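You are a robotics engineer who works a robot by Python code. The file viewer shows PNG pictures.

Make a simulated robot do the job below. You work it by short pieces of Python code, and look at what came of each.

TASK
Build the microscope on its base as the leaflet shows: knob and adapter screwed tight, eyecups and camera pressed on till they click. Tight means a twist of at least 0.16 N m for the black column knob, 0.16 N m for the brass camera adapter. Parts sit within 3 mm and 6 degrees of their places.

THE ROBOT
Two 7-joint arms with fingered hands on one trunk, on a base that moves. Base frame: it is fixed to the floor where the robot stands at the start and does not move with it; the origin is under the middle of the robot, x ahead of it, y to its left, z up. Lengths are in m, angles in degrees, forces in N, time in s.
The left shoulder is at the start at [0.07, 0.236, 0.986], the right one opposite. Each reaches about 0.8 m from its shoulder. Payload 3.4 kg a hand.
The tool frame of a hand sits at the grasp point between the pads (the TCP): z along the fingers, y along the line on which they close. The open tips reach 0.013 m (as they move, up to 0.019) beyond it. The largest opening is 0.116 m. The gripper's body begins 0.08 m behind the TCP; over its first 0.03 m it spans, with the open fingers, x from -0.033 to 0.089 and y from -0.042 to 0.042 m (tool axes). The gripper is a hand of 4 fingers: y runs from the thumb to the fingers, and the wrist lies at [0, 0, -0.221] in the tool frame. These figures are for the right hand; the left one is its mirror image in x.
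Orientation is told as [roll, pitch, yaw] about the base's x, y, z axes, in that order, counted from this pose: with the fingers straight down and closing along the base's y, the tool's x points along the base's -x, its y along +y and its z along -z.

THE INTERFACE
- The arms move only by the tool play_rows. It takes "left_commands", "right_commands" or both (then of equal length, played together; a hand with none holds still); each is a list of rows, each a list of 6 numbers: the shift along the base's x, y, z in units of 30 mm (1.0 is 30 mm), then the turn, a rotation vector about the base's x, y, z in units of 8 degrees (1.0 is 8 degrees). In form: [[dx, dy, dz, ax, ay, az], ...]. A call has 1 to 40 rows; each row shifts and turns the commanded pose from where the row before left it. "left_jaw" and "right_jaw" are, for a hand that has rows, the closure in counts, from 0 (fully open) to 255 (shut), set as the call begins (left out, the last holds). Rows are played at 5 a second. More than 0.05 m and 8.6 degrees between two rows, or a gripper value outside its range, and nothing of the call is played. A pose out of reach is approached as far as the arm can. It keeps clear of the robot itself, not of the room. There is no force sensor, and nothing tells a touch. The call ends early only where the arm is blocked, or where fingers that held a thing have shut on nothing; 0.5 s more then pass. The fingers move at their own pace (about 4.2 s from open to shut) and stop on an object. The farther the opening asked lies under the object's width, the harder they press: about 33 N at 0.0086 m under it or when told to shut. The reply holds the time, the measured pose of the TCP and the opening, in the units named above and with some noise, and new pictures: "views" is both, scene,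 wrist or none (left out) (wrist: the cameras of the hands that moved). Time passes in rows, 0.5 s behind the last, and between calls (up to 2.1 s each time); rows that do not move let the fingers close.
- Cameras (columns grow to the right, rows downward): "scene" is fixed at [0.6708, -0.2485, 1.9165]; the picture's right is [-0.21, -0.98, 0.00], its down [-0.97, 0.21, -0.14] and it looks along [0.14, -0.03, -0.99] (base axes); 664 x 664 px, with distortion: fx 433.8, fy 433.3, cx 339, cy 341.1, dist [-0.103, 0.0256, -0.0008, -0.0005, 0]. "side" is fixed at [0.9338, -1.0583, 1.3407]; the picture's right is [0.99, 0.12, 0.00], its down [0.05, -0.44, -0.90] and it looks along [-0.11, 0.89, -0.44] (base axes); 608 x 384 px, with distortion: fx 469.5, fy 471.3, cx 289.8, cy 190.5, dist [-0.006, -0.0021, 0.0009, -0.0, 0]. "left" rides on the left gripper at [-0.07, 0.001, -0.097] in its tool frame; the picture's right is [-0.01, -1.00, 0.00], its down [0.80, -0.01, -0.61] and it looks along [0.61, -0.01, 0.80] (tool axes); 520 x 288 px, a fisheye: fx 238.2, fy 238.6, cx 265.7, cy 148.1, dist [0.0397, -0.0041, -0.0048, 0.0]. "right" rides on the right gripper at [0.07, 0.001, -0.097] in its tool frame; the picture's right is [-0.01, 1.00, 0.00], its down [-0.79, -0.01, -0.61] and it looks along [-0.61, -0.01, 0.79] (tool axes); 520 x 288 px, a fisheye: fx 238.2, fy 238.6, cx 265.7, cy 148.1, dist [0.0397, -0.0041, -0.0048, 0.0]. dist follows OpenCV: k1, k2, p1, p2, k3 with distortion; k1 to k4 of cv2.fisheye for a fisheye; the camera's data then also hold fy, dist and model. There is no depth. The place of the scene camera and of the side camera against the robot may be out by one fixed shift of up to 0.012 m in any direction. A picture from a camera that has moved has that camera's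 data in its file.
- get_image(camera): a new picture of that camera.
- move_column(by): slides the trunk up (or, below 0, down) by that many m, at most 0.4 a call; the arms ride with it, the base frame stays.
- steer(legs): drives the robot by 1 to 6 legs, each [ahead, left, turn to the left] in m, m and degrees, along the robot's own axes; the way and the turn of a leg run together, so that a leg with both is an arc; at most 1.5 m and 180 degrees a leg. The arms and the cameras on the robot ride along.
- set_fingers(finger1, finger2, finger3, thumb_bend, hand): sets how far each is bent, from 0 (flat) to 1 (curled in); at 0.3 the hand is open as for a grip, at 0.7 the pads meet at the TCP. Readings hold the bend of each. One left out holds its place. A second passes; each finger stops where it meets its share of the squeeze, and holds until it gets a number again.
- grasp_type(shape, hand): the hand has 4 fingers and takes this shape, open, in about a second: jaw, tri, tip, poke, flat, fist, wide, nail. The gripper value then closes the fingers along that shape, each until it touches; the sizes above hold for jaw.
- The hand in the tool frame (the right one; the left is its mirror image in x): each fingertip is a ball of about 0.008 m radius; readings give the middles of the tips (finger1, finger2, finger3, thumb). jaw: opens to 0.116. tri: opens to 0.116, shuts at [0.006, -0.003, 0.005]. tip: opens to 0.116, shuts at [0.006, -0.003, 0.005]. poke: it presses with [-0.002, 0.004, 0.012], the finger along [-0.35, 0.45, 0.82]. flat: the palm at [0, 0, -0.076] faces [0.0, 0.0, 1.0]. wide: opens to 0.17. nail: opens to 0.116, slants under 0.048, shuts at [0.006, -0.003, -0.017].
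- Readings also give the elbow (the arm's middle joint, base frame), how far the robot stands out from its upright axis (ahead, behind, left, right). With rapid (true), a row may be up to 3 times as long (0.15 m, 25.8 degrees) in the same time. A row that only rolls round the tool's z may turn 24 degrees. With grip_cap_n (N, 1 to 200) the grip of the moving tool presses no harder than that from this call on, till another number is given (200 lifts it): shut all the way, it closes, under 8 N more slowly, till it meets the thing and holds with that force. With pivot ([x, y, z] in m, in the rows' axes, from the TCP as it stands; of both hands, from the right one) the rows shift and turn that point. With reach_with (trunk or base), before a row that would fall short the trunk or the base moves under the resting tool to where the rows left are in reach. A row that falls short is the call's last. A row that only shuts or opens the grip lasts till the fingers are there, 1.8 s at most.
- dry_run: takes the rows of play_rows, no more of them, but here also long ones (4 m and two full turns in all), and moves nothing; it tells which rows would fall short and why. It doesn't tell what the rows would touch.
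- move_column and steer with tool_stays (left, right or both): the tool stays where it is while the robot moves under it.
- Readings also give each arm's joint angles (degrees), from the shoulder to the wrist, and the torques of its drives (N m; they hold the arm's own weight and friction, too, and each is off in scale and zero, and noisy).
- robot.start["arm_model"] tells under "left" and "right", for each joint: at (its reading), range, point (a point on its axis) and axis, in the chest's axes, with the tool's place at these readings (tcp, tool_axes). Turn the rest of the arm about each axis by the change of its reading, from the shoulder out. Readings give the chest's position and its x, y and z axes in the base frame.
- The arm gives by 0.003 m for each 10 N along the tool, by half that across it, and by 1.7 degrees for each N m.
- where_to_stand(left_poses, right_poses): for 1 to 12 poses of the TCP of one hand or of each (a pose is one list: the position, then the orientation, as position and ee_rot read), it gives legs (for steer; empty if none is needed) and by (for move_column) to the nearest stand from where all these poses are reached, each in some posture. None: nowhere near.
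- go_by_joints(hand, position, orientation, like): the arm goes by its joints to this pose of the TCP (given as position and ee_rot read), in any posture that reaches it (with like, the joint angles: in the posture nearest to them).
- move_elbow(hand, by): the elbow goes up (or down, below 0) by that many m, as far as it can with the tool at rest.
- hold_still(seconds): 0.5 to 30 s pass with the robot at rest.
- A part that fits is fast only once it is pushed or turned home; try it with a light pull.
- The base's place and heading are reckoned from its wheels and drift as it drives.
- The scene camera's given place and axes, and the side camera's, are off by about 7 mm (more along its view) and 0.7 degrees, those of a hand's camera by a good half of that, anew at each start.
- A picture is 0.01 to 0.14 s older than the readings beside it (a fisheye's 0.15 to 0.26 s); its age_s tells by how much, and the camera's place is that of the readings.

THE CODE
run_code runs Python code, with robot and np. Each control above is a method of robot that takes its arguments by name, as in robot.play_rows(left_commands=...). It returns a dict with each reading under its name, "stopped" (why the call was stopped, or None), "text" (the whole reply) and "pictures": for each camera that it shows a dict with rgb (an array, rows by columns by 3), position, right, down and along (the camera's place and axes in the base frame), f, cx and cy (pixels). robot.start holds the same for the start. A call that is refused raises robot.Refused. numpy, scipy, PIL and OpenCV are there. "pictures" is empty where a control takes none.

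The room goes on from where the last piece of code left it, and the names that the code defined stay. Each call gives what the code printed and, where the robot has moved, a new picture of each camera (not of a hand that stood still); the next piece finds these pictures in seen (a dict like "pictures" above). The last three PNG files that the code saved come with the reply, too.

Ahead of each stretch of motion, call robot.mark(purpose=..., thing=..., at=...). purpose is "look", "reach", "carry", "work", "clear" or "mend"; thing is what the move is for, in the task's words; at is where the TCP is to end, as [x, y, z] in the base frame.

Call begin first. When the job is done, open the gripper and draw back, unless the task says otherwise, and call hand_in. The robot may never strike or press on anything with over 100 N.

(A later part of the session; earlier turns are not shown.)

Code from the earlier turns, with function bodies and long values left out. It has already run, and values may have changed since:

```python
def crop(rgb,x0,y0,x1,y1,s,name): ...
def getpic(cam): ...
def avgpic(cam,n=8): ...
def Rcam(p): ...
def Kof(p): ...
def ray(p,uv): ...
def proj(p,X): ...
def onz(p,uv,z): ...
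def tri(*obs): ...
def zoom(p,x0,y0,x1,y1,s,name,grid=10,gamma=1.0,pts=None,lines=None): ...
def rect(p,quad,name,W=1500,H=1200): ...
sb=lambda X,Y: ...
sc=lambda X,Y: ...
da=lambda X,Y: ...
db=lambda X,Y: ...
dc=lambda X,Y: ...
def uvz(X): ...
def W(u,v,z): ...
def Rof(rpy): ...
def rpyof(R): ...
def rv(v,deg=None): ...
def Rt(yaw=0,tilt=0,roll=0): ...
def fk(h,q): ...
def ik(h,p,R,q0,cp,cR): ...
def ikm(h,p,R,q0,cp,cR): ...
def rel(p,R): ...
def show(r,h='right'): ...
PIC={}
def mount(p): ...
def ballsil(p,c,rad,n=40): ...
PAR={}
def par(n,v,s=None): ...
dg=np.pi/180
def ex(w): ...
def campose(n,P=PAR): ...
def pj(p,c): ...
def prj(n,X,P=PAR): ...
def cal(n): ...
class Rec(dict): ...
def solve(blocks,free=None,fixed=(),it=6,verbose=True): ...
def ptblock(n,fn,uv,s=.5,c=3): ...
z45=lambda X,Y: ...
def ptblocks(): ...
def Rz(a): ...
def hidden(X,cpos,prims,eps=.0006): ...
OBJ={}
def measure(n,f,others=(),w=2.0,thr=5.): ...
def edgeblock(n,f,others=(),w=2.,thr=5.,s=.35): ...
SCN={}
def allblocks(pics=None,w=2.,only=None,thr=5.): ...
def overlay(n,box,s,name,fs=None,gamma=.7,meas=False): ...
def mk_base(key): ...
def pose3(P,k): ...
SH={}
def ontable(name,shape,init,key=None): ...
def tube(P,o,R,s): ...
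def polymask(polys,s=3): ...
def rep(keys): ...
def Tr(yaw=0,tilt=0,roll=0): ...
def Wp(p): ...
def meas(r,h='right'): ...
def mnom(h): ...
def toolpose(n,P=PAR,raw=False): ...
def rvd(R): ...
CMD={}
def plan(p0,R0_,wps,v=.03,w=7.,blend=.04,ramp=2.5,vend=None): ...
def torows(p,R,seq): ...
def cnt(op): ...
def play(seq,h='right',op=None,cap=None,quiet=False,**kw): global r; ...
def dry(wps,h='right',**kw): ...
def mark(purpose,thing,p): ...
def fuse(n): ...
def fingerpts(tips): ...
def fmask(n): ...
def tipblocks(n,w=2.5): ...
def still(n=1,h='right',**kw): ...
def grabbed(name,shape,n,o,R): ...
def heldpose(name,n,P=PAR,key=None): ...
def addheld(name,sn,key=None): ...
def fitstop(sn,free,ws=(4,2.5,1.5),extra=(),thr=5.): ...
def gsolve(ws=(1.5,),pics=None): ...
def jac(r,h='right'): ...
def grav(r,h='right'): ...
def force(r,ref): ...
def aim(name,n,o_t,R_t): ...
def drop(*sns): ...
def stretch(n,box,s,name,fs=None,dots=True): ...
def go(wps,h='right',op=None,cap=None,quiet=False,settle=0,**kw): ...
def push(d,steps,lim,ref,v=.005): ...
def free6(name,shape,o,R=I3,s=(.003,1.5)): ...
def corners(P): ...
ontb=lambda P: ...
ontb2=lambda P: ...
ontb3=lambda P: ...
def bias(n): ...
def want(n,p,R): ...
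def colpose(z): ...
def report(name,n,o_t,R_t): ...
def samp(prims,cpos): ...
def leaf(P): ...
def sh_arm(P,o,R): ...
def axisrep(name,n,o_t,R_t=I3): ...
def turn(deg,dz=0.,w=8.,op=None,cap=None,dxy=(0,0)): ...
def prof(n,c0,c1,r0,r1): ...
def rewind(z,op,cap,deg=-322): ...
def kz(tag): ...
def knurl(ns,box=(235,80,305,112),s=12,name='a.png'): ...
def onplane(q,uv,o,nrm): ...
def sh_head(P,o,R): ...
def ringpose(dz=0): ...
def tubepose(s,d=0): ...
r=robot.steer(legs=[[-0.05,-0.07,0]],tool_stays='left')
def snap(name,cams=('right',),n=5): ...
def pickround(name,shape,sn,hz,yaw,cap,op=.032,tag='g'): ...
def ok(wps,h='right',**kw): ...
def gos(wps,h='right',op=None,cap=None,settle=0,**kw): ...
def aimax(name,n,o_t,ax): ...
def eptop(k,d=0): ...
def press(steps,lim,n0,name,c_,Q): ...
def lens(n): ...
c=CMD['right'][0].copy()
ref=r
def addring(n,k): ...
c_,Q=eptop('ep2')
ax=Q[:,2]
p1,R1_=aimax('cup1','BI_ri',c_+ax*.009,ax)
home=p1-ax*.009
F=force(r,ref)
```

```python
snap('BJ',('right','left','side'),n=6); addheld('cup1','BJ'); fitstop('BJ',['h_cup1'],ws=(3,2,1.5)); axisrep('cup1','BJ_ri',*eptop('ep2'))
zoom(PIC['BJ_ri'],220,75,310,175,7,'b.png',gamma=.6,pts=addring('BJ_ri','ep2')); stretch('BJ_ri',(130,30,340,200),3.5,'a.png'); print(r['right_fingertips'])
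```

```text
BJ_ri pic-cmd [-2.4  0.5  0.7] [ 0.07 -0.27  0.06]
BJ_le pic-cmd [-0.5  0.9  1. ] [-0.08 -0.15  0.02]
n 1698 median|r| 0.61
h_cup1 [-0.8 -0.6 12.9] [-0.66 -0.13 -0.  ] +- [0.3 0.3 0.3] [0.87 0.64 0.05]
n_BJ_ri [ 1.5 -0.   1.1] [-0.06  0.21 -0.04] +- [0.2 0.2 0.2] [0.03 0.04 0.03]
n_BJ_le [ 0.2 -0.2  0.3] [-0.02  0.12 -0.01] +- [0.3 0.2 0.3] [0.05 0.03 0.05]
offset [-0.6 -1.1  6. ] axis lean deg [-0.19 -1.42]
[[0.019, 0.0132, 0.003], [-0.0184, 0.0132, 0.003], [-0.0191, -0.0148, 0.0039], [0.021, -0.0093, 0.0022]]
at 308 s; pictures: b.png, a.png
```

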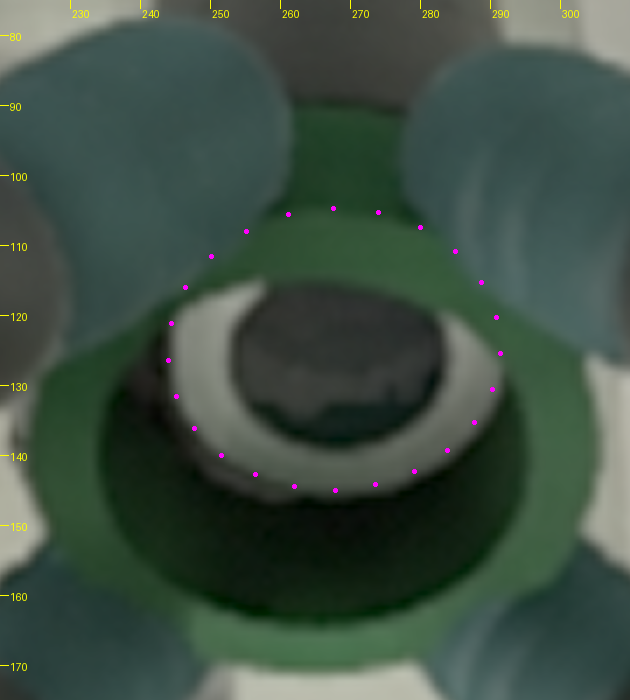

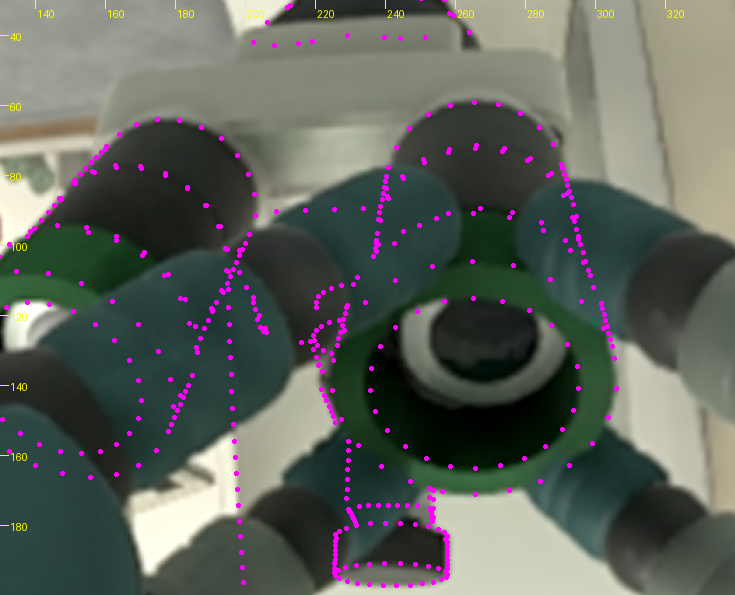

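```python
lat=Q@np.array([.0005,.0014,0]); home=home+lat
mark('work','eyecup',home)
go([(CMD['right'][0]+lat+ax*.0012,None)],v=.004,quiet=True,ramp=1)
print('F',(force(r,ref)[:3]@Q).round(1), (CMD['right'][0]-home)@Q*1000)
press([.0015,.0015,.001,.001,.001],12,'BI_ri','cup1',c_,Q)
print((CMD['right'][0]-home)@Q*1000)
snap('BK',('right','left','side'))
lens('BJ_ri'); lens('BK_ri')
```

```text
F [-0.3  0.2 -2.4] [-0.  -0.   4.2]
part [-0.3  2.1  5.4] err [-0.8  0.5  2. ] F [-0.9 -0.6 -6.9] w 0.0157 None
part [-1.6  1.8  3.8] err [-2.2  0.2  1.9] F [-1.8  0.4 -7.7] w 0.0158 None
part [-1.6  1.8  3.4] err [-2.2  0.2  2.5] F [ -2.3  -1.6 -10.2] w 0.0158 None
part [-1.7  1.8  3.3] err [-2.3  0.1  3.4] F [ -2.3  -1.8 -10.6] w 0.0158 None
part [-0.9  3.1  3.6] err [-1.5  1.4  4.7] F [ -1.9  -1.3 -14. ] w 0.016 None
[-0.  -0.  -1.8]
BK_ri pic-cmd [-3.6  1.3  3.5] [ 0.21 -0.41  0.23]
BK_le pic-cmd [-0.8  0.8  1.1] [-0.08 -0.16  0.02]
BJ_ri ring far edge row 145.2 cup inner far edge 164.6
BK_ri ring far edge row 146.3 cup inner far edge 165.2
at 310 s; pictures: scene, side
```

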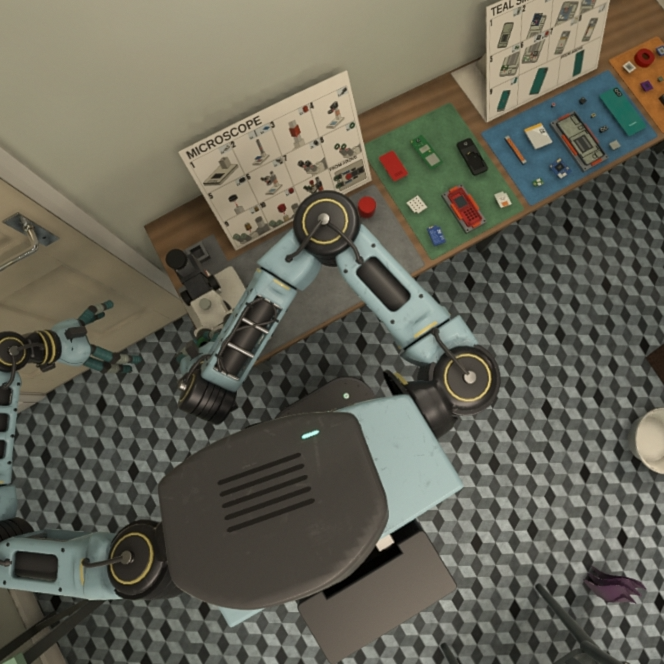

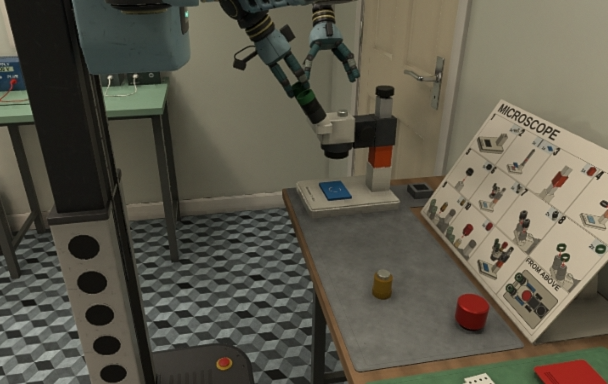

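```python
print([k for k in PIC if k[0]=='B' and len(k)<=6][-40:])
print(SCN.keys())
stretch('BK_ri',(200,100,330,220),7,'a.png',dots=False)
p=PIC['BK_le']; print(prj('BK_le',np.array([c_])))
x,y=prj('BK_le',np.array([c_]))[0].astype(int)
stretch('BK_le',(x-60,y-50,x+60,y+50),8,'b.png',dots=False)
stretch('BJ_le',(x-60,y-50,x+60,y+50),8,'c.png',dots=False)
```

```text
['B_ri', 'B_le', 'BA_ri', 'BA_le', 'BA_si', 'BB_ri', 'BB_le', 'BB_si', 'BC_ri', 'BC_le', 'BC_si', 'BC_sc', 'BCg_ri', 'BD_ri', 'BD_le', 'BD_si', 'BE_ri', 'BE_le', 'BE_si', 'BF_ri', 'BG_ri', 'BG_le', 'BH_ri', 'BH_le', 'BH_si', 'BH_sc', 'BHg_ri', 'BI_ri', 'BI_le', 'BI_si', 'BJ_ri', 'BJ_le', 'BJ_si', 'BK_ri', 'BK_le', 'BK_si']
dict_keys(['S0', 'D0', 'A_ri', 'A_le', 'B_ri', 'C_ri', 'I_ri', 'I_si', 'I_le', 'I_sc', 'K_ri', 'K_le', 'K_si', 'K_sc', 'L_ri', 'P_ri', 'P_le', 'P_si', 'Q_ri', 'Q_si', 'U_ri', 'U_le', 'U_si', 'Z_ri', 'Z_le', 'Z_si', 'Z_sc', 'AA_ri', 'AP_ri', 'AP_le', 'AP_si', 'AP_sc', 'AS_ri', 'AS_le', 'AS_si', 'AS_sc', 'AU_ri', 'AU_le', 'AU_si', 'AU_sc', 'AV_ri', 'AV_le', 'AW_ri', 'AZ_ri', 'AZ_le', 'AZ_si', 'AZ_sc', 'BC_ri', 'BC_le', 'BC_si', 'BC_sc', 'BD_ri', 'BD_le', 'BD_si', 'BH_ri', 'BH_le', 'BH_sc', 'BI_ri', 'BI_le', 'BI_si', 'BJ_ri', 'BJ_le', 'BJ_si', 'BK_ri', 'BK_le', 'BK_si'])
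[[166.2706 195.1859]]
at 310 s; pictures: a.png, b.png, c.png
```

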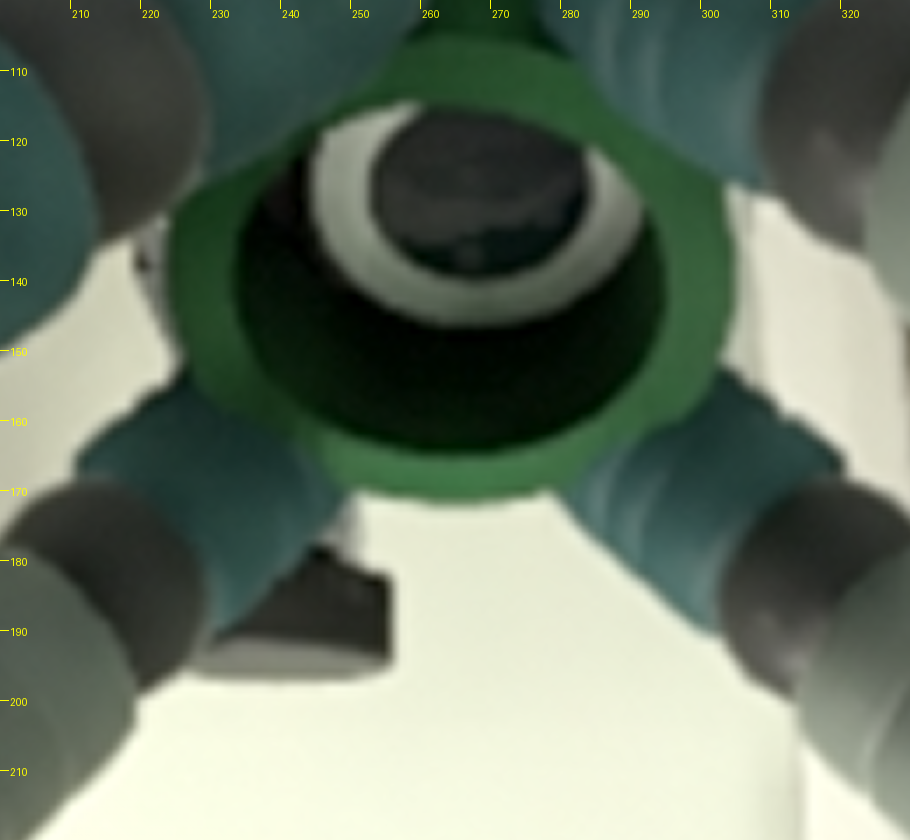

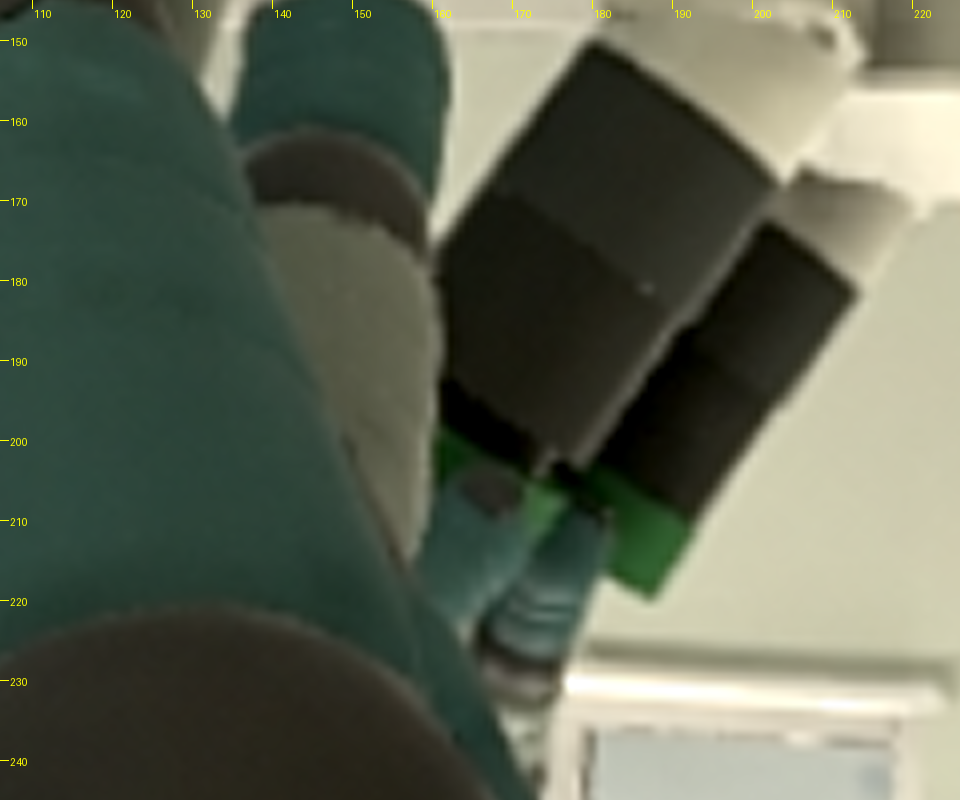

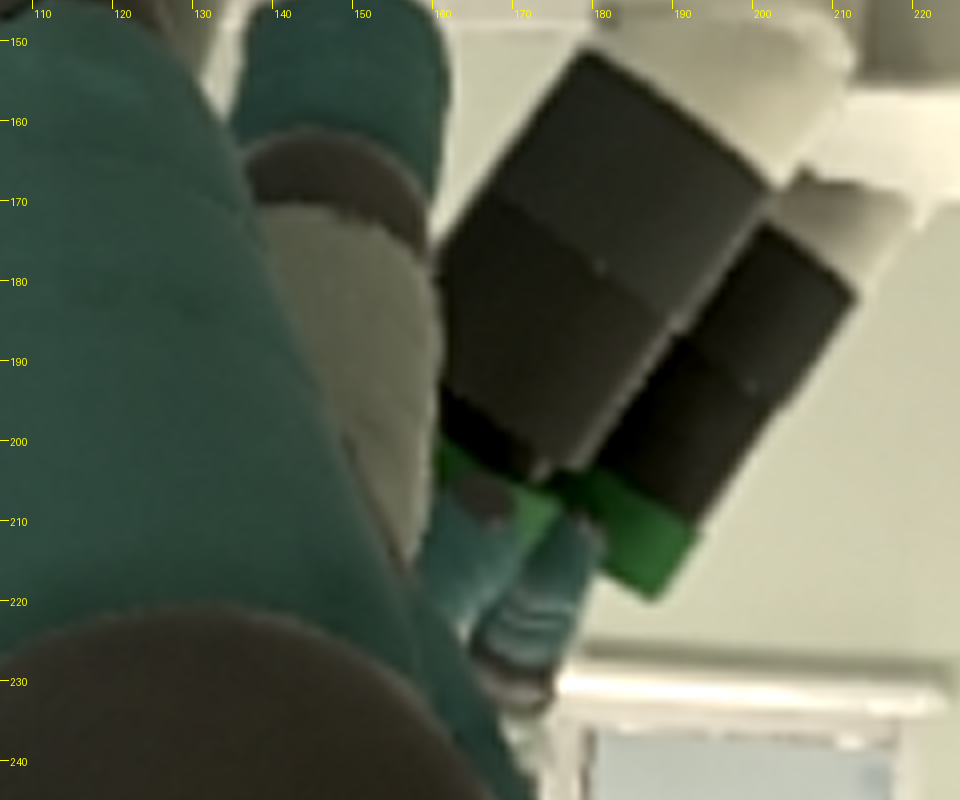

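```python
from PIL import Image
ims=[]
for n in ['BE_ri','BF_ri','BG_ri','BI_ri','BJ_ri','BK_ri']:
    lens(n); stretch(n,(215,100,315,180),5,'t.png',dots=False); ims.append(np.array(Image.open('t.png').convert('RGB')))
Image.fromarray(np.vstack([np.hstack(ims[:3]),np.hstack(ims[3:])])).save('a.png')
for k in ['cup_d','ep_d','h_cup1','h_cup2']: print(k,PAR.get(k))
```

```text
BE_ri ring far edge row 149.9 cup inner far edge 163.8
BF_ri ring far edge row 150.2 cup inner far edge 164.3
BG_ri ring far edge row 148.9 cup inner far edge 163.2
BI_ri ring far edge row 146.5 cup inner far edge 164.4
BJ_ri ring far edge row 145.2 cup inner far edge 164.6
BK_ri ring far edge row 146.3 cup inner far edge 165.2
cup_d [0.019  0.0139 0.0142]
ep_d [0.0138 0.0176 0.0122 0.0218 0.0473 0.0534]
h_cup1 [-0.0008 -0.0006  0.0129 -0.0114 -0.0023 -0.    ]
h_cup2 [ 0.0015 -0.0009  0.0116  0.0041  0.0049  0.    ]
at 310 s; pictures: t.png, a.png
```

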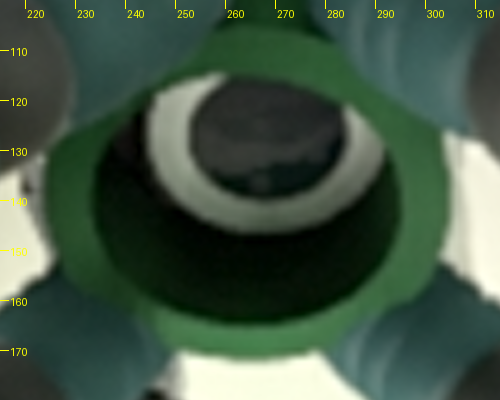

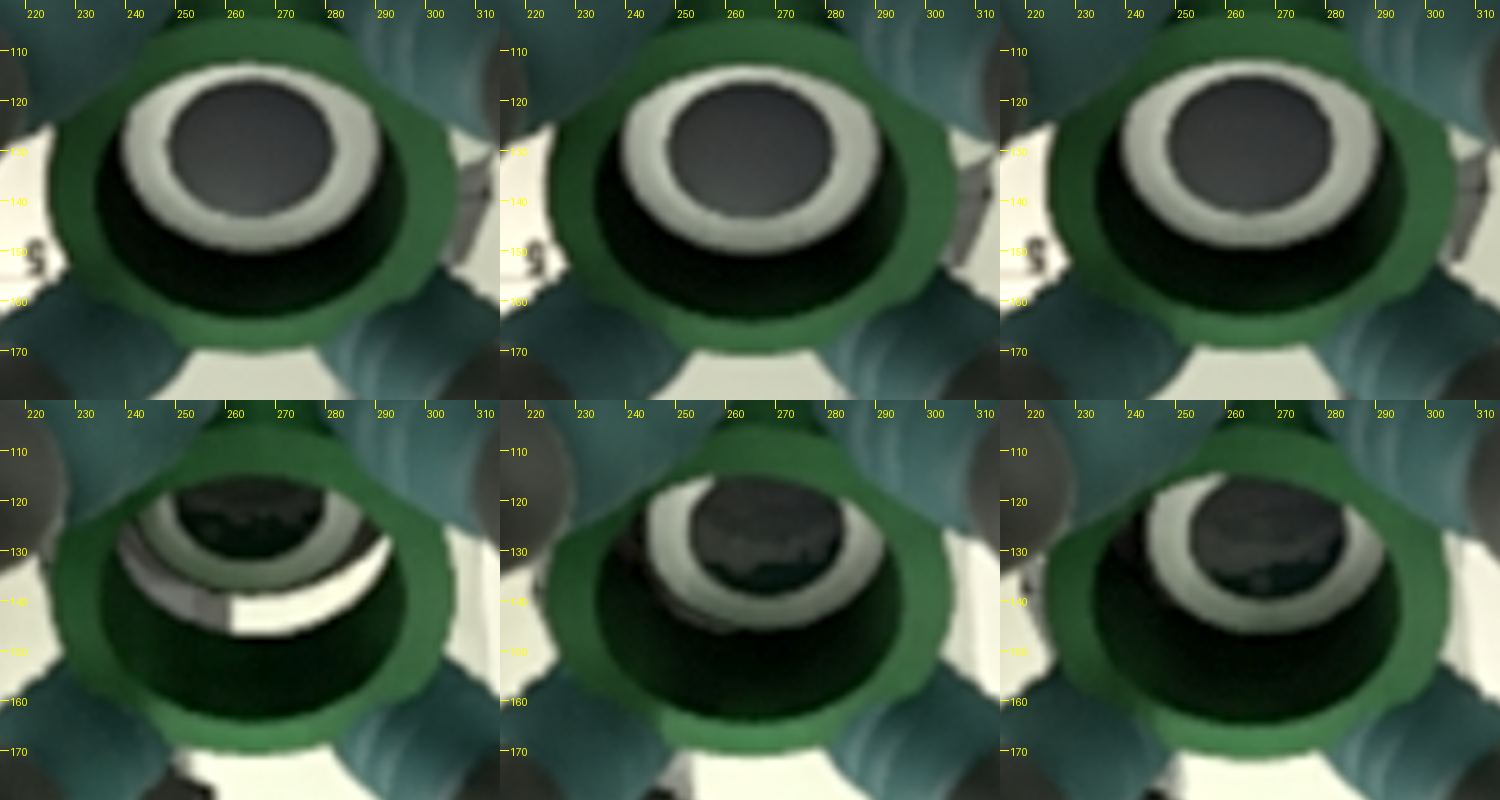

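```python
ims=[]
for n in ['AV_ri','AW_ri','BA_ri','BB_ri','BD_ri','BI_ri']:
    stretch(n,(205,85,325,185),4,'t.png',dots=False); ims.append(np.array(Image.open('t.png').convert('RGB')))
Image.fromarray(np.vstack([np.hstack(ims[:3]),np.hstack(ims[3:])])).save('a.png')
ims=[]
for n in ['BI_ri','BJ_ri','BK_ri']:
    stretch(n,(0,0,520,288),2,'t.png',dots=False); ims.append(np.array(Image.open('t.png').convert('RGB')))
Image.fromarray(np.vstack(ims)).save('b.png')
ims=[]
for n in ['BI_le','BJ_le','BK_le']:
    stretch(n,(150,90,300,240),4,'t.png',dots=False); ims.append(np.array(Image.open('t.png').convert('RGB')))
Image.fromarray(np.hstack(ims)).save('c.png')
print(PAR['w_head'],PAR['w_ep1'],PAR['w_ep2'],PAR.get('w_cup2')); print(OBJ.keys())
```

```text
[ 0.113  -0.0979  0.9219  0.0019 -0.0147 -0.0102] [ 0.0593 -0.1293  1.0247 -0.0029 -0.5407 -0.0101] [ 0.0605 -0.066   1.025  -0.007  -0.5515 -0.0126] [ 0.0349 -0.1293  1.0658  0.0093 -0.5432 -0.0064]
dict_keys(['base', 'hold', 'adp', 'cam', 'col', 'plate', 'collar', 'leaf', 'arm', 'knob', 'head', 'ep1', 'ep2', 'cup2'])
at 310 s; pictures: b.png, t.png, c.png
```

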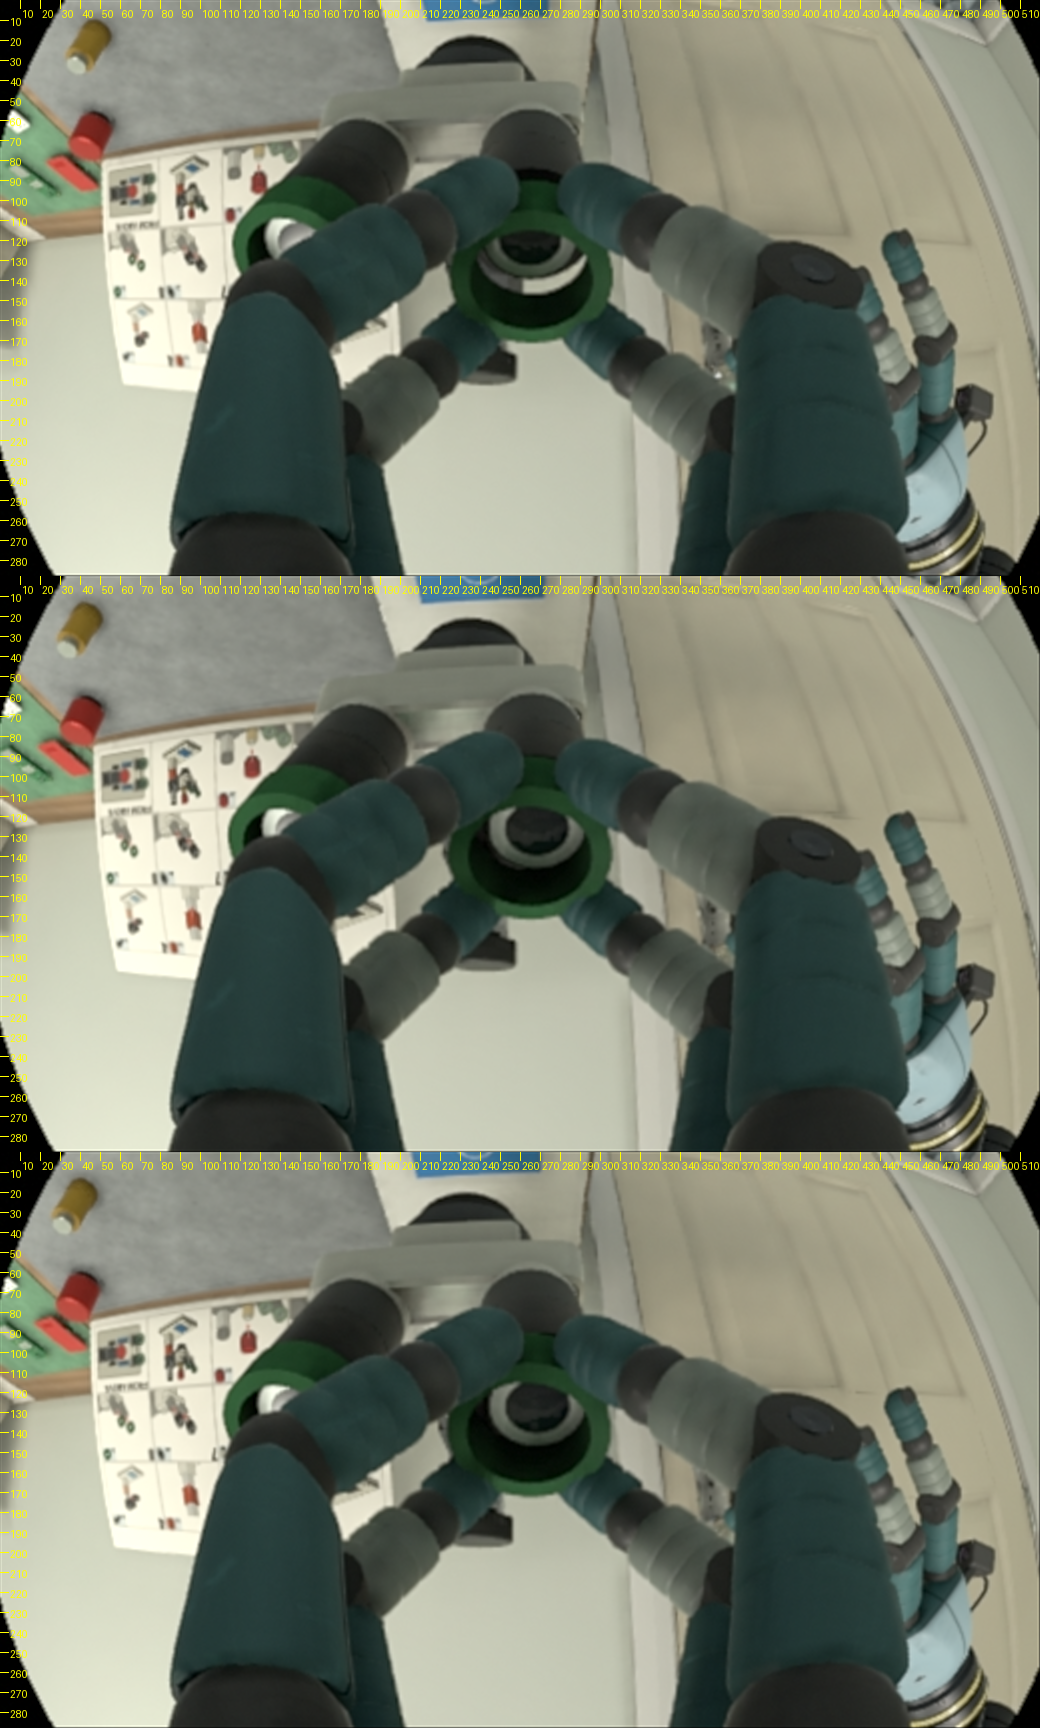

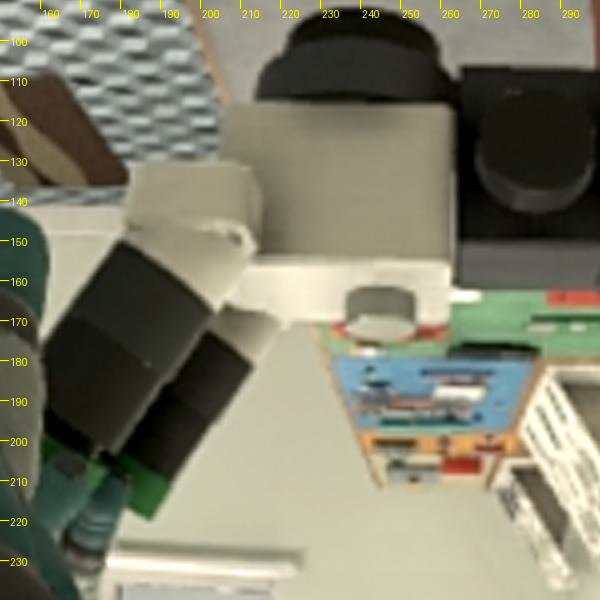

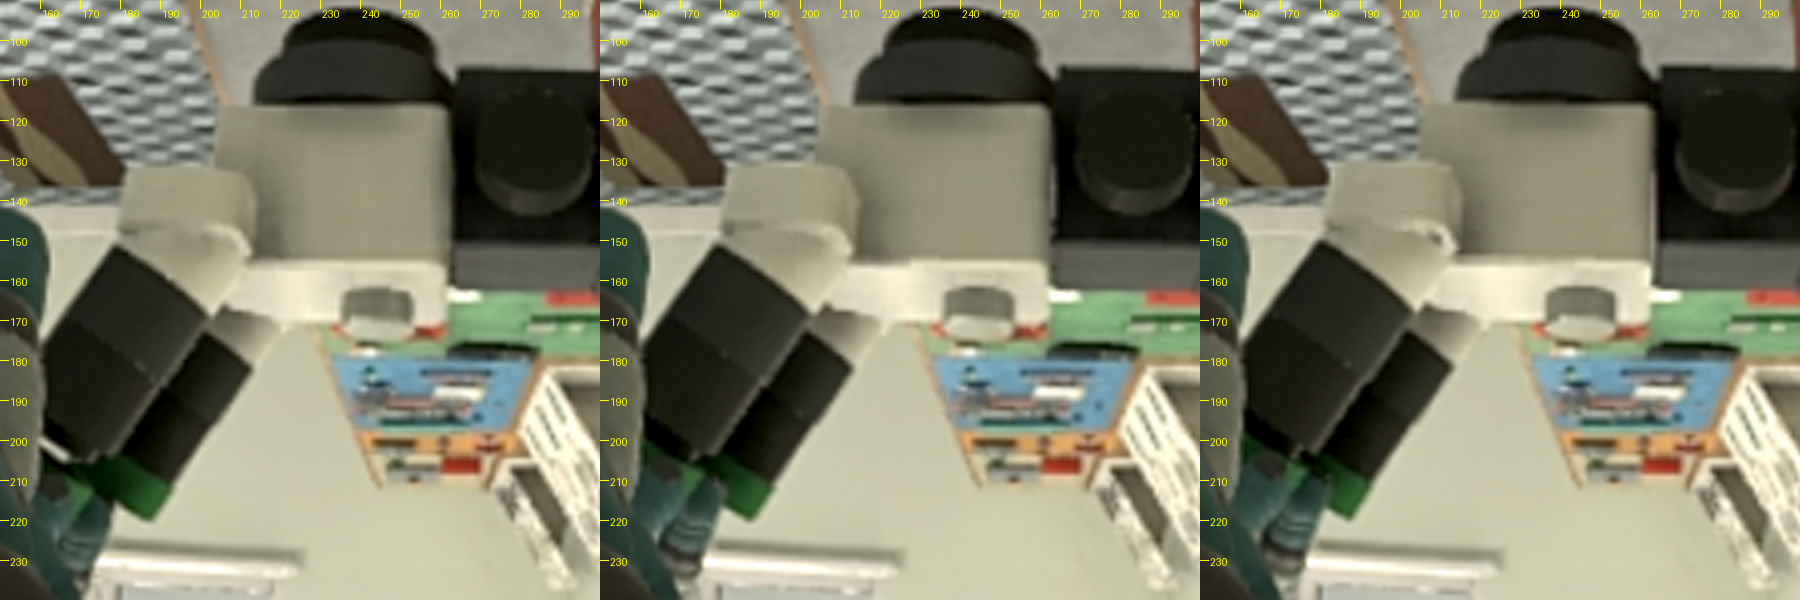

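View /tmp/a.png

```text
The path /tmp/a.png does not exist. Please provide a valid path.
```

```python
import os; print(os.getcwd())
Image.open('a.png').save('a2.png')
print(PAR['head_d'])
print([k for k in PAR if not k.startswith('n_')])
```

```text
/workdir/runs/start0
[ 0.0281  0.0385  0.0938  0.0336  0.0289  0.0122  0.0118  0.1041 -0.0627  0.0319  0.1225  0.5215  0.0181  0.0149  0.0246]
['m_right', 'm_left', 'm_scene', 'm_side', 'p_rec_LB', 'p_rec_RB', 'p_rec_RF', 'p_rec_LF', 'p_soc_LB', 'p_soc_RB', 'p_soc_RF', 'p_soc_LF', 'p_pl_LB', 'p_pl_RB', 'p_pl_RF', 'p_pl_LF', 'p_col_LF', 'p_col_RF', 'p_col_RB', 'p_stud', 'p_or_B', 'p_or_L', 'p_or_F', 'p_or_R', 'p_knob', 'p_ep1', 'p_ep2', 'p_adp', 'p_cup1', 'p_cup2', 'p_cam', 'p_port', 'p_tubeL', 'p_tubeR', 'p_ring', 'p_armhole', 'p_tab_corner', 'p_leafTL', 'p_leafBR', 'zt', 'base', 'base_d', 'col_d', 'hold_d', 'plate_d', 'collar_d', 'knob_d', 'cup_d', 'ep_d', 'adp_d', 'cam_d', 'col', 'hold', 'plate', 'collar', 'knob', 'cup1', 'cup2', 'ep1', 'ep2', 'adp', 'cam', 'arm_d', 'arm', 'head_d', 'head', 'tip_d', 't_A_ri_0', 't_A_ri_1', 't_A_ri_2', 't_A_ri_3', 't_B_ri_0', 't_B_ri_1', 't_B_ri_2', 't_B_ri_3', 't_C_ri_0', 't_C_ri_1', 't_C_ri_2', 't_C_ri_3', 't_A_le_0', 't_A_le_1', 't_A_le_2', 't_A_le_3', 'h_col', 'h_col2', 'h_col3', 'w_col', 't_K_ri_0', 't_K_ri_1', 't_K_ri_2', 't_K_ri_3', 'plateB', 'h_plate', 'plateC', 't_L_ri_0', 't_L_ri_1', 't_L_ri_2', 't_L_ri_3', 't_Q_ri_0', 't_Q_ri_1', 't_Q_ri_2', 't_Q_ri_3', 'h_collar', 'w_collar', 'w_leaf', 'leaf_d', 't_U_ri_0', 't_U_ri_1', 't_U_ri_2', 't_U_ri_3', 'h_arm', 'w_arm', 't_AA_ri_0', 't_AA_ri_1', 't_AA_ri_2', 't_AA_ri_3', 'h_knob', 'w_knob', 't_AP_ri_0', 't_AP_ri_1', 't_AP_ri_2', 't_AP_ri_3', 'h_head', 'w_head', 't_AU_ri_0', 't_AU_ri_1', 't_AU_ri_2', 't_AU_ri_3', 't_AW_ri_0', 't_AW_ri_1',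 't_AW_ri_2', 't_AW_ri_3', 'h_ep1', 'w_ep1', 't_AZ_ri_0', 't_AZ_ri_1', 't_AZ_ri_2', 't_AZ_ri_3', 'h_ep2', 'w_ep2', 't_BC_ri_0', 't_BC_ri_1', 't_BC_ri_2', 't_BC_ri_3', 'h_cup2', 'w_cup2', 't_BH_ri_0', 't_BH_ri_1', 't_BH_ri_2', 't_BH_ri_3', 'h_cup1']
at 310 s; pictures: a2.png
```

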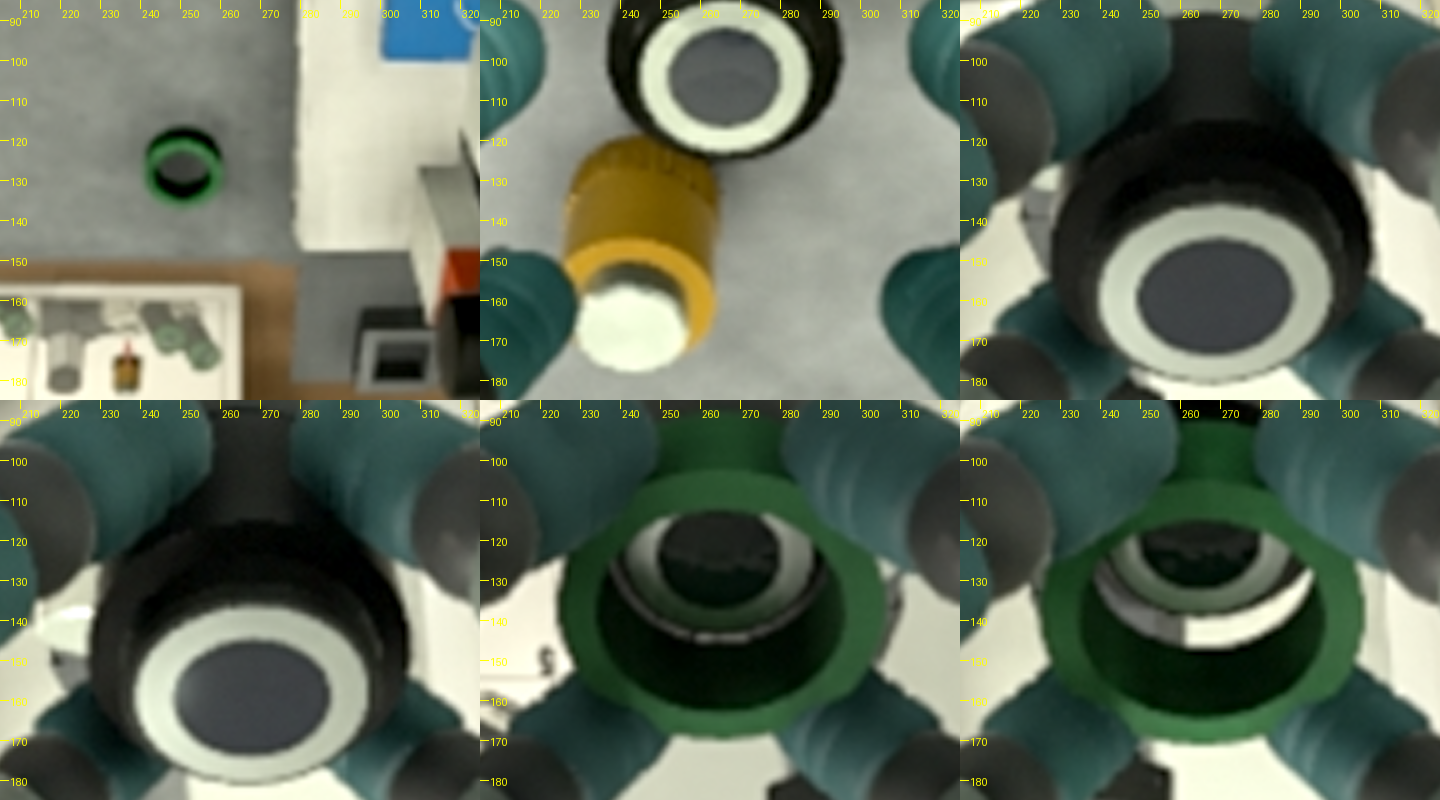

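```python
def grp(key,names=(('head','head'),('ep1','ep'),('ep2','ep'),('cup2','cup'))):
    fs=[]
    for nm,sh in names:
        def f(P,nm=nm,sh=sh):
            w=P['w_'+nm]; c=P['w_head'][:3]+[0,0,.035]; D=ex(P[key][3:])
            return SH[sh](P,c+P[key][:3]+D@(w[:3]-c),D@ex(w[3:]))
        fs.append(f)
    return fs
for sn in ['BI','BJ','BK']:
    key='g_'+sn; par(key,np.zeros(6),[.001,.001,.0005,1*dg,1*dg,4*dg])
    for c in('ri','le','si'):
        SCN[sn+'_'+c]=[v for k,v in OBJ.items() if k not in('head','ep1','ep2','cup2')]+grp(key)
    addheld('cup1',sn)
    fitstop(sn,[key]); 
    w=PAR['w_ep2']; c=PAR['w_head'][:3]+[0,0,.035]; D=ex(PAR[key][3:]); axisrep('cup1',sn+'_ri',c+PAR[key][:3]+D@(c_-c),D@Q)
stretch('BK_ri',(100,10,330,200),5,'a.png')
stretch('BK_le',(150,90,300,240),6,'b.png')
```

```text
n 1725 median|r| 0.56
g_BI [-0.3 -0.2 -0.1] [ 0.02 -0.03  0.05] +- [0.1 0.2 0.1] [0.1  0.07 0.13]
n_BI_ri [ 0.1  1.4 -0.3] [-0.08  0.06 -0.02] +- [0.2 0.2 0.2] [0.03 0.04 0.03]
n_BI_le [ 0.2  0.3 -0.4] [-0.04  0.06 -0.05] +- [0.3 0.3 0.3] [0.06 0.03 0.05]
offset [ 0.4  0.5 11.5] axis lean deg [-0.75 -0.44]
n 1705 median|r| 0.58
g_BJ [-0.2 -0.1 -0.2] [ 0.06 -0.15 -0.1 ] +- [0.2 0.2 0.1] [0.11 0.08 0.14]
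n_BJ_ri [ 0.9 -0.2  0.6] [-0.06  0.13 -0.  ] +- [0.2 0.2 0.2] [0.03 0.04 0.03]
n_BJ_le [0.1 0.1 0. ] [-0.06  0.07 -0.04] +- [0.3 0.3 0.3] [0.06 0.03 0.05]
offset [-0.6 -1.2  6.1] axis lean deg [-0.11 -1.43]
n 1678 median|r| 0.56
g_BK [ 0.1 -0.3 -0.3] [-0.21 -0.27 -1.27] +- [0.1 0.2 0.1] [0.11 0.08 0.14]
n_BK_ri [ 0.3 -0.6  0.4] [-0.03  0.03 -0.05] +- [0.2 0.2 0.2] [0.03 0.04 0.03]
n_BK_le [-0.1  0.1  0.1] [-0.05  0.06 -0.03] +- [0.3 0.3 0.3] [0.06 0.03 0.05]
offset [-0.4 -1.4  5.4] axis lean deg [-0.19 -2.51]
at 310 s; pictures: a.png, b.png
```

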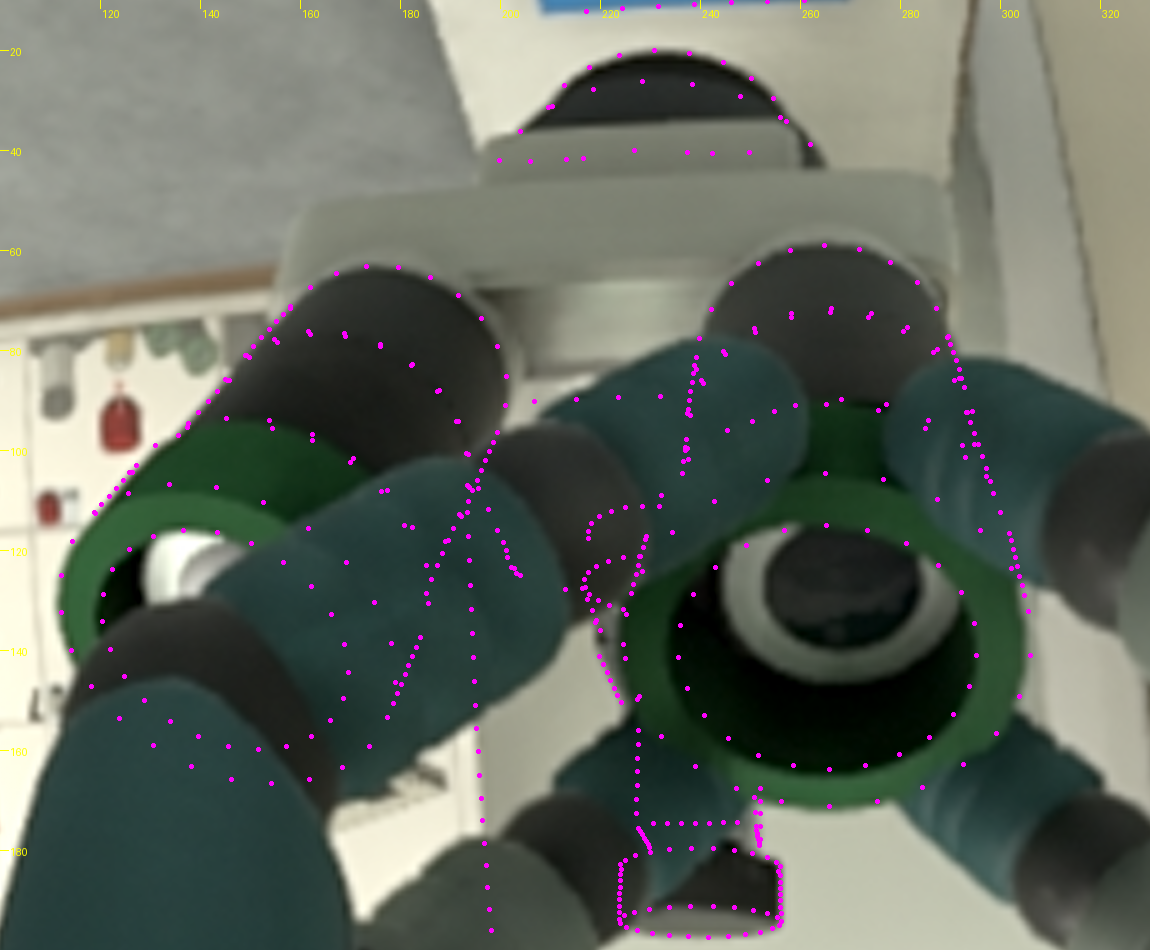

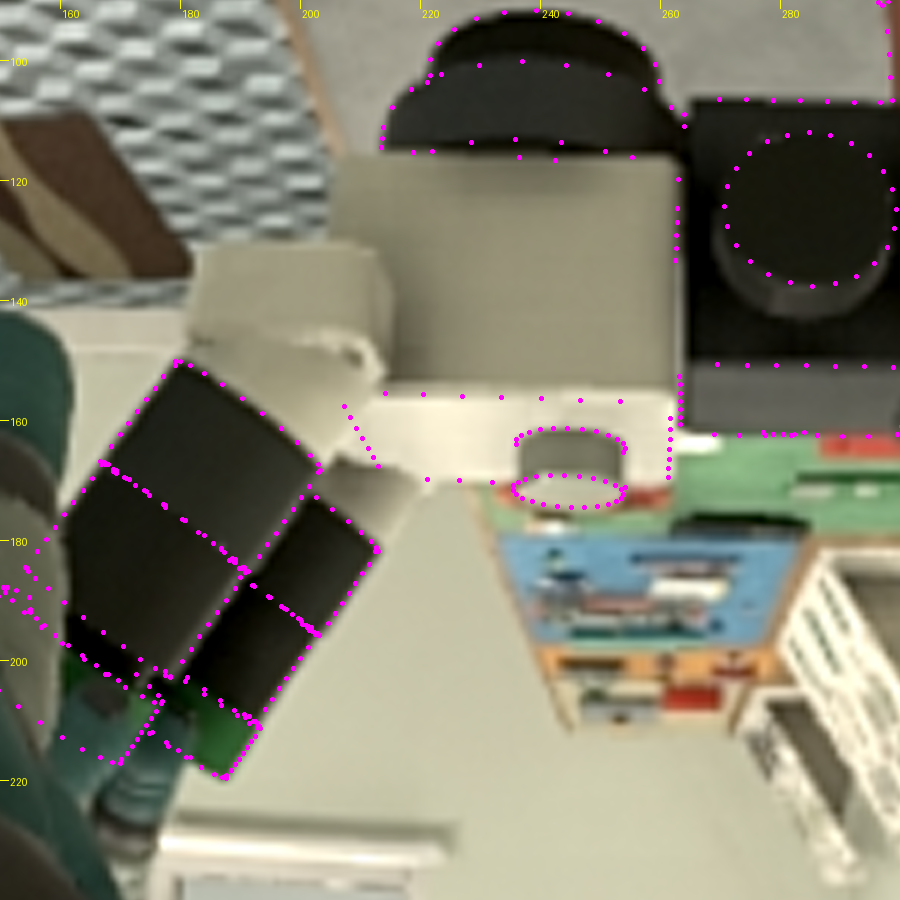

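```python
for s in ['BI','BJ','BK']: print(s,(bias(s+'_ri')[0]@Q*1000).round(1),rvd(bias(s+'_ri')[1]).round(2),(PIC[s+'_ri']['cmd'][0]-home)@Q*1000)
def grpose(key,o,R):
    c=PAR['w_head'][:3]+[0,0,.035]; D=ex(PAR[key][3:]); return c+PAR[key][:3]+D@(o-c),D@R
tgt=home+Q@np.array([0,.0022,.008])
mark('mend','eyecup',tgt)
Rn=ex(Q@np.array([-1.0*dg,0,0]))@CMD['right'][1]
go([(home+ax*.0072,None),(tgt,Rn)],v=.01,blend=.001,settle=3,quiet=True,ramp=1)
print('F',(force(r,ref)[:3]@Q).round(1))
def cupstop(sn):
    snap(sn,('right','left','side'))
    key='g_'+sn; par(key,np.zeros(6),[.001,.001,.0005,1*dg,1*dg,4*dg]); PAR[key][5]=-1.2*dg
    for c in('ri','le','si'):
        SCN[sn+'_'+c]=[v for k,v in OBJ.items() if k not in('head','ep1','ep2','cup2')]+grp(key)
    addheld('cup1',sn); fitstop(sn,[key]); axisrep('cup1',sn+'_ri',*grpose(key,c_,Q)); lens(sn+'_ri')
    stretch(sn+'_ri',(215,90,315,180),8,'a.png')
cupstop('BL')
```

```text
BI [ 0.1  1.5 -1.2] [ 0.04 -0.2   0.08] [-0.3271 -0.9661 11.4571]
BJ [-0.9  0.2  1.8] [ 0.   -0.14  0.06] [-0.5 -1.4  3. ]
BK [-0.8  0.5  5. ] [ 0.18 -0.38  0.18] [-0.  -0.  -1.8]
F [ 0.3  0.3 -0.7]
BL_ri pic-cmd [-0.2 -0.1 -1.9] [0.17 0.29 0.2 ]
BL_le pic-cmd [-0.3  1.2  1.2] [-0.06 -0.12  0.06]
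n 1722 median|r| 0.59
g_BL [-0.  -0.4 -0.1] [-0.12 -0.07 -1.18] +- [0.1 0.2 0.1] [0.11 0.08 0.14]
n_BL_ri [0.1 0.3 0.1] [-0.07 -0.11 -0.02] +- [0.2 0.2 0.2] [0.03 0.04 0.03]
n_BL_le [ 0.  -0.2 -0. ] [-0.04  0.04 -0.06] +- [0.3 0.3 0.3] [0.06 0.03 0.05]
offset [-1.   0.4  8.5] axis lean deg [ 0.14 -1.29]
BL_ri ring far edge row 146.9 cup inner far edge 164.4
at 311 s; pictures: scene, right, side, a.png
```

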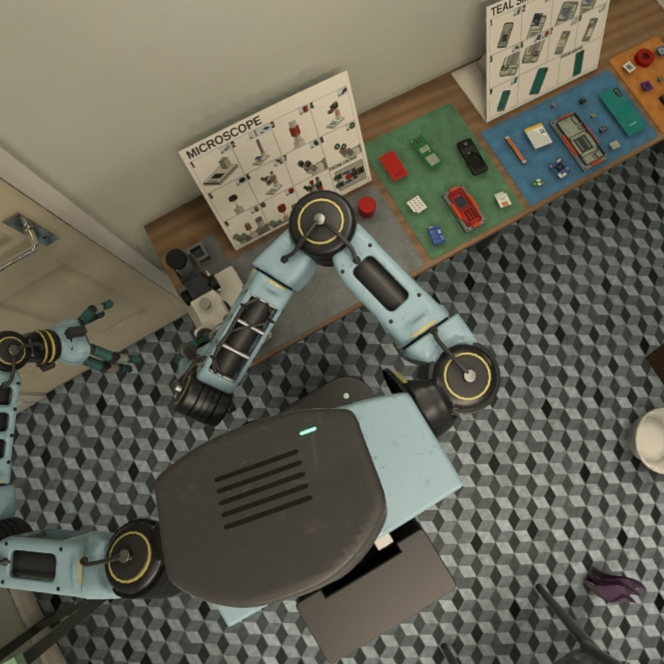

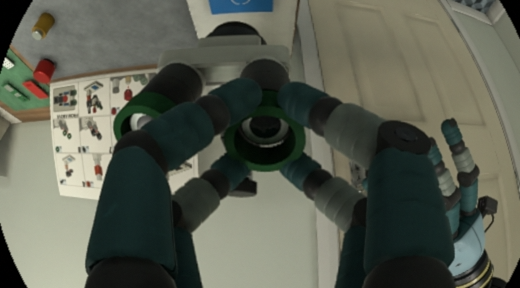

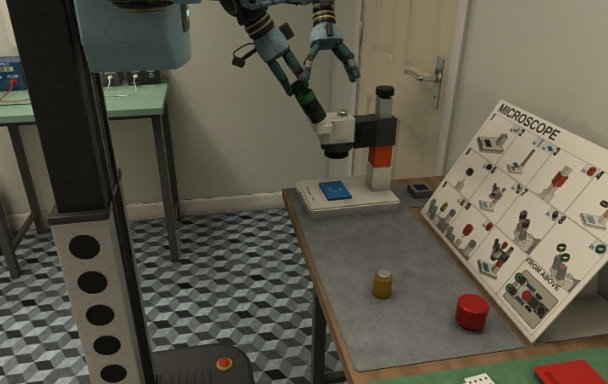

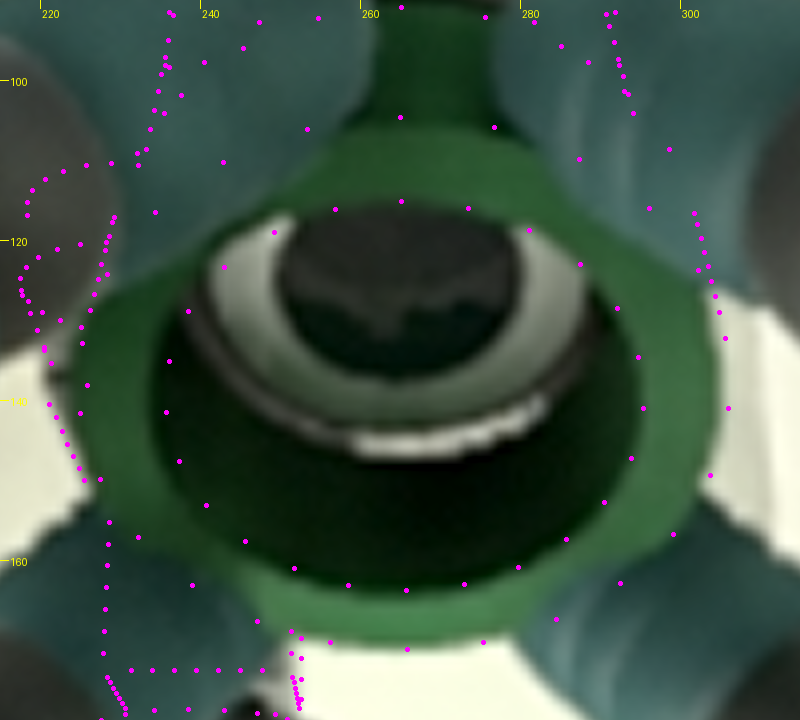

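```python
c2,Q2=grpose('g_BL',c_,Q); ax=Q2[:,2]; ref=r
p0=CMD['right'][0]+Q2@np.array([.0008,.0001,0]); home=p0-ax*.0085
mark('work','eyecup',home)
go([(p0-ax*.0015,None),(p0-ax*.005,None)],v=.008,blend=.001,quiet=True,ramp=1)
F=force(r,ref)[:3]@Q2; print('F',F.round(1))
if -F[2]<5: press([.0015,.0015,.001,.001,.001,.001,.001],12,'BL_ri','cup1',c2,Q2)
print((CMD['right'][0]-home)@Q2*1000)
cupstop('BM')
```

```text
F [-1.2  0.2 -2.9]
part [0.2 0.9 1.5] err [-0.5  0.1 -1.8] F [-1.  -0.7  0.3] w 0.016 None
part [-0.3  0.4  1. ] err [-1.1 -0.4 -0.8] F [-1.7  0.8 -2.1] w 0.016 None
part [-0.3  0.4  1. ] err [-1.1 -0.4  0.2] F [-1.3 -0.1 -1.2] w 0.016 None
part [-0.2  0.9 -1. ] err [-1.   0.1 -0.9] F [-2.9 -1.1 -3. ] w 0.016 None
part [-0.1  0.9 -1.2] err [-0.9  0.1 -0.1] F [-1.4 -0.3 -5.2] w 0.016 None
part [-0.1  1.  -1.3] err [-0.9  0.2  0.8] F [-2.   0.1 -7. ] w 0.0161 None
part [-0.3  1.1 -1.5] err [-1.1  0.3  1.7] F [-3.5  0.5 -8.7] w 0.0161 None
[-0.  -0.  -4.5]
BM_ri pic-cmd [-2.5  0.7  1.8] [ 0.11 -0.02  0.17]
BM_le pic-cmd [-0.4 -0.4  1.4] [-0.1  -0.19  0.1 ]
n 1696 median|r| 0.57
g_BM [ 0.1 -0.3 -0.3] [-0.08 -0.21 -1.1 ] +- [0.1 0.2 0.1] [0.11 0.08 0.14]
n_BM_ri [ 0.3 -0.4  0.6] [-0.06  0.02  0.01] +- [0.2 0.2 0.2] [0.03 0.04 0.03]
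n_BM_le [-0.2  1.1 -0.2] [-0.02  0.1  -0.08] +- [0.3 0.3 0.3] [0.05 0.03 0.05]
offset [0.5 0.7 0.2] axis lean deg [ 0.1  -1.18]
BM_ri ring far edge row 151.2 cup inner far edge 165.0
at 315 s; pictures: scene, right, side, a.png
```

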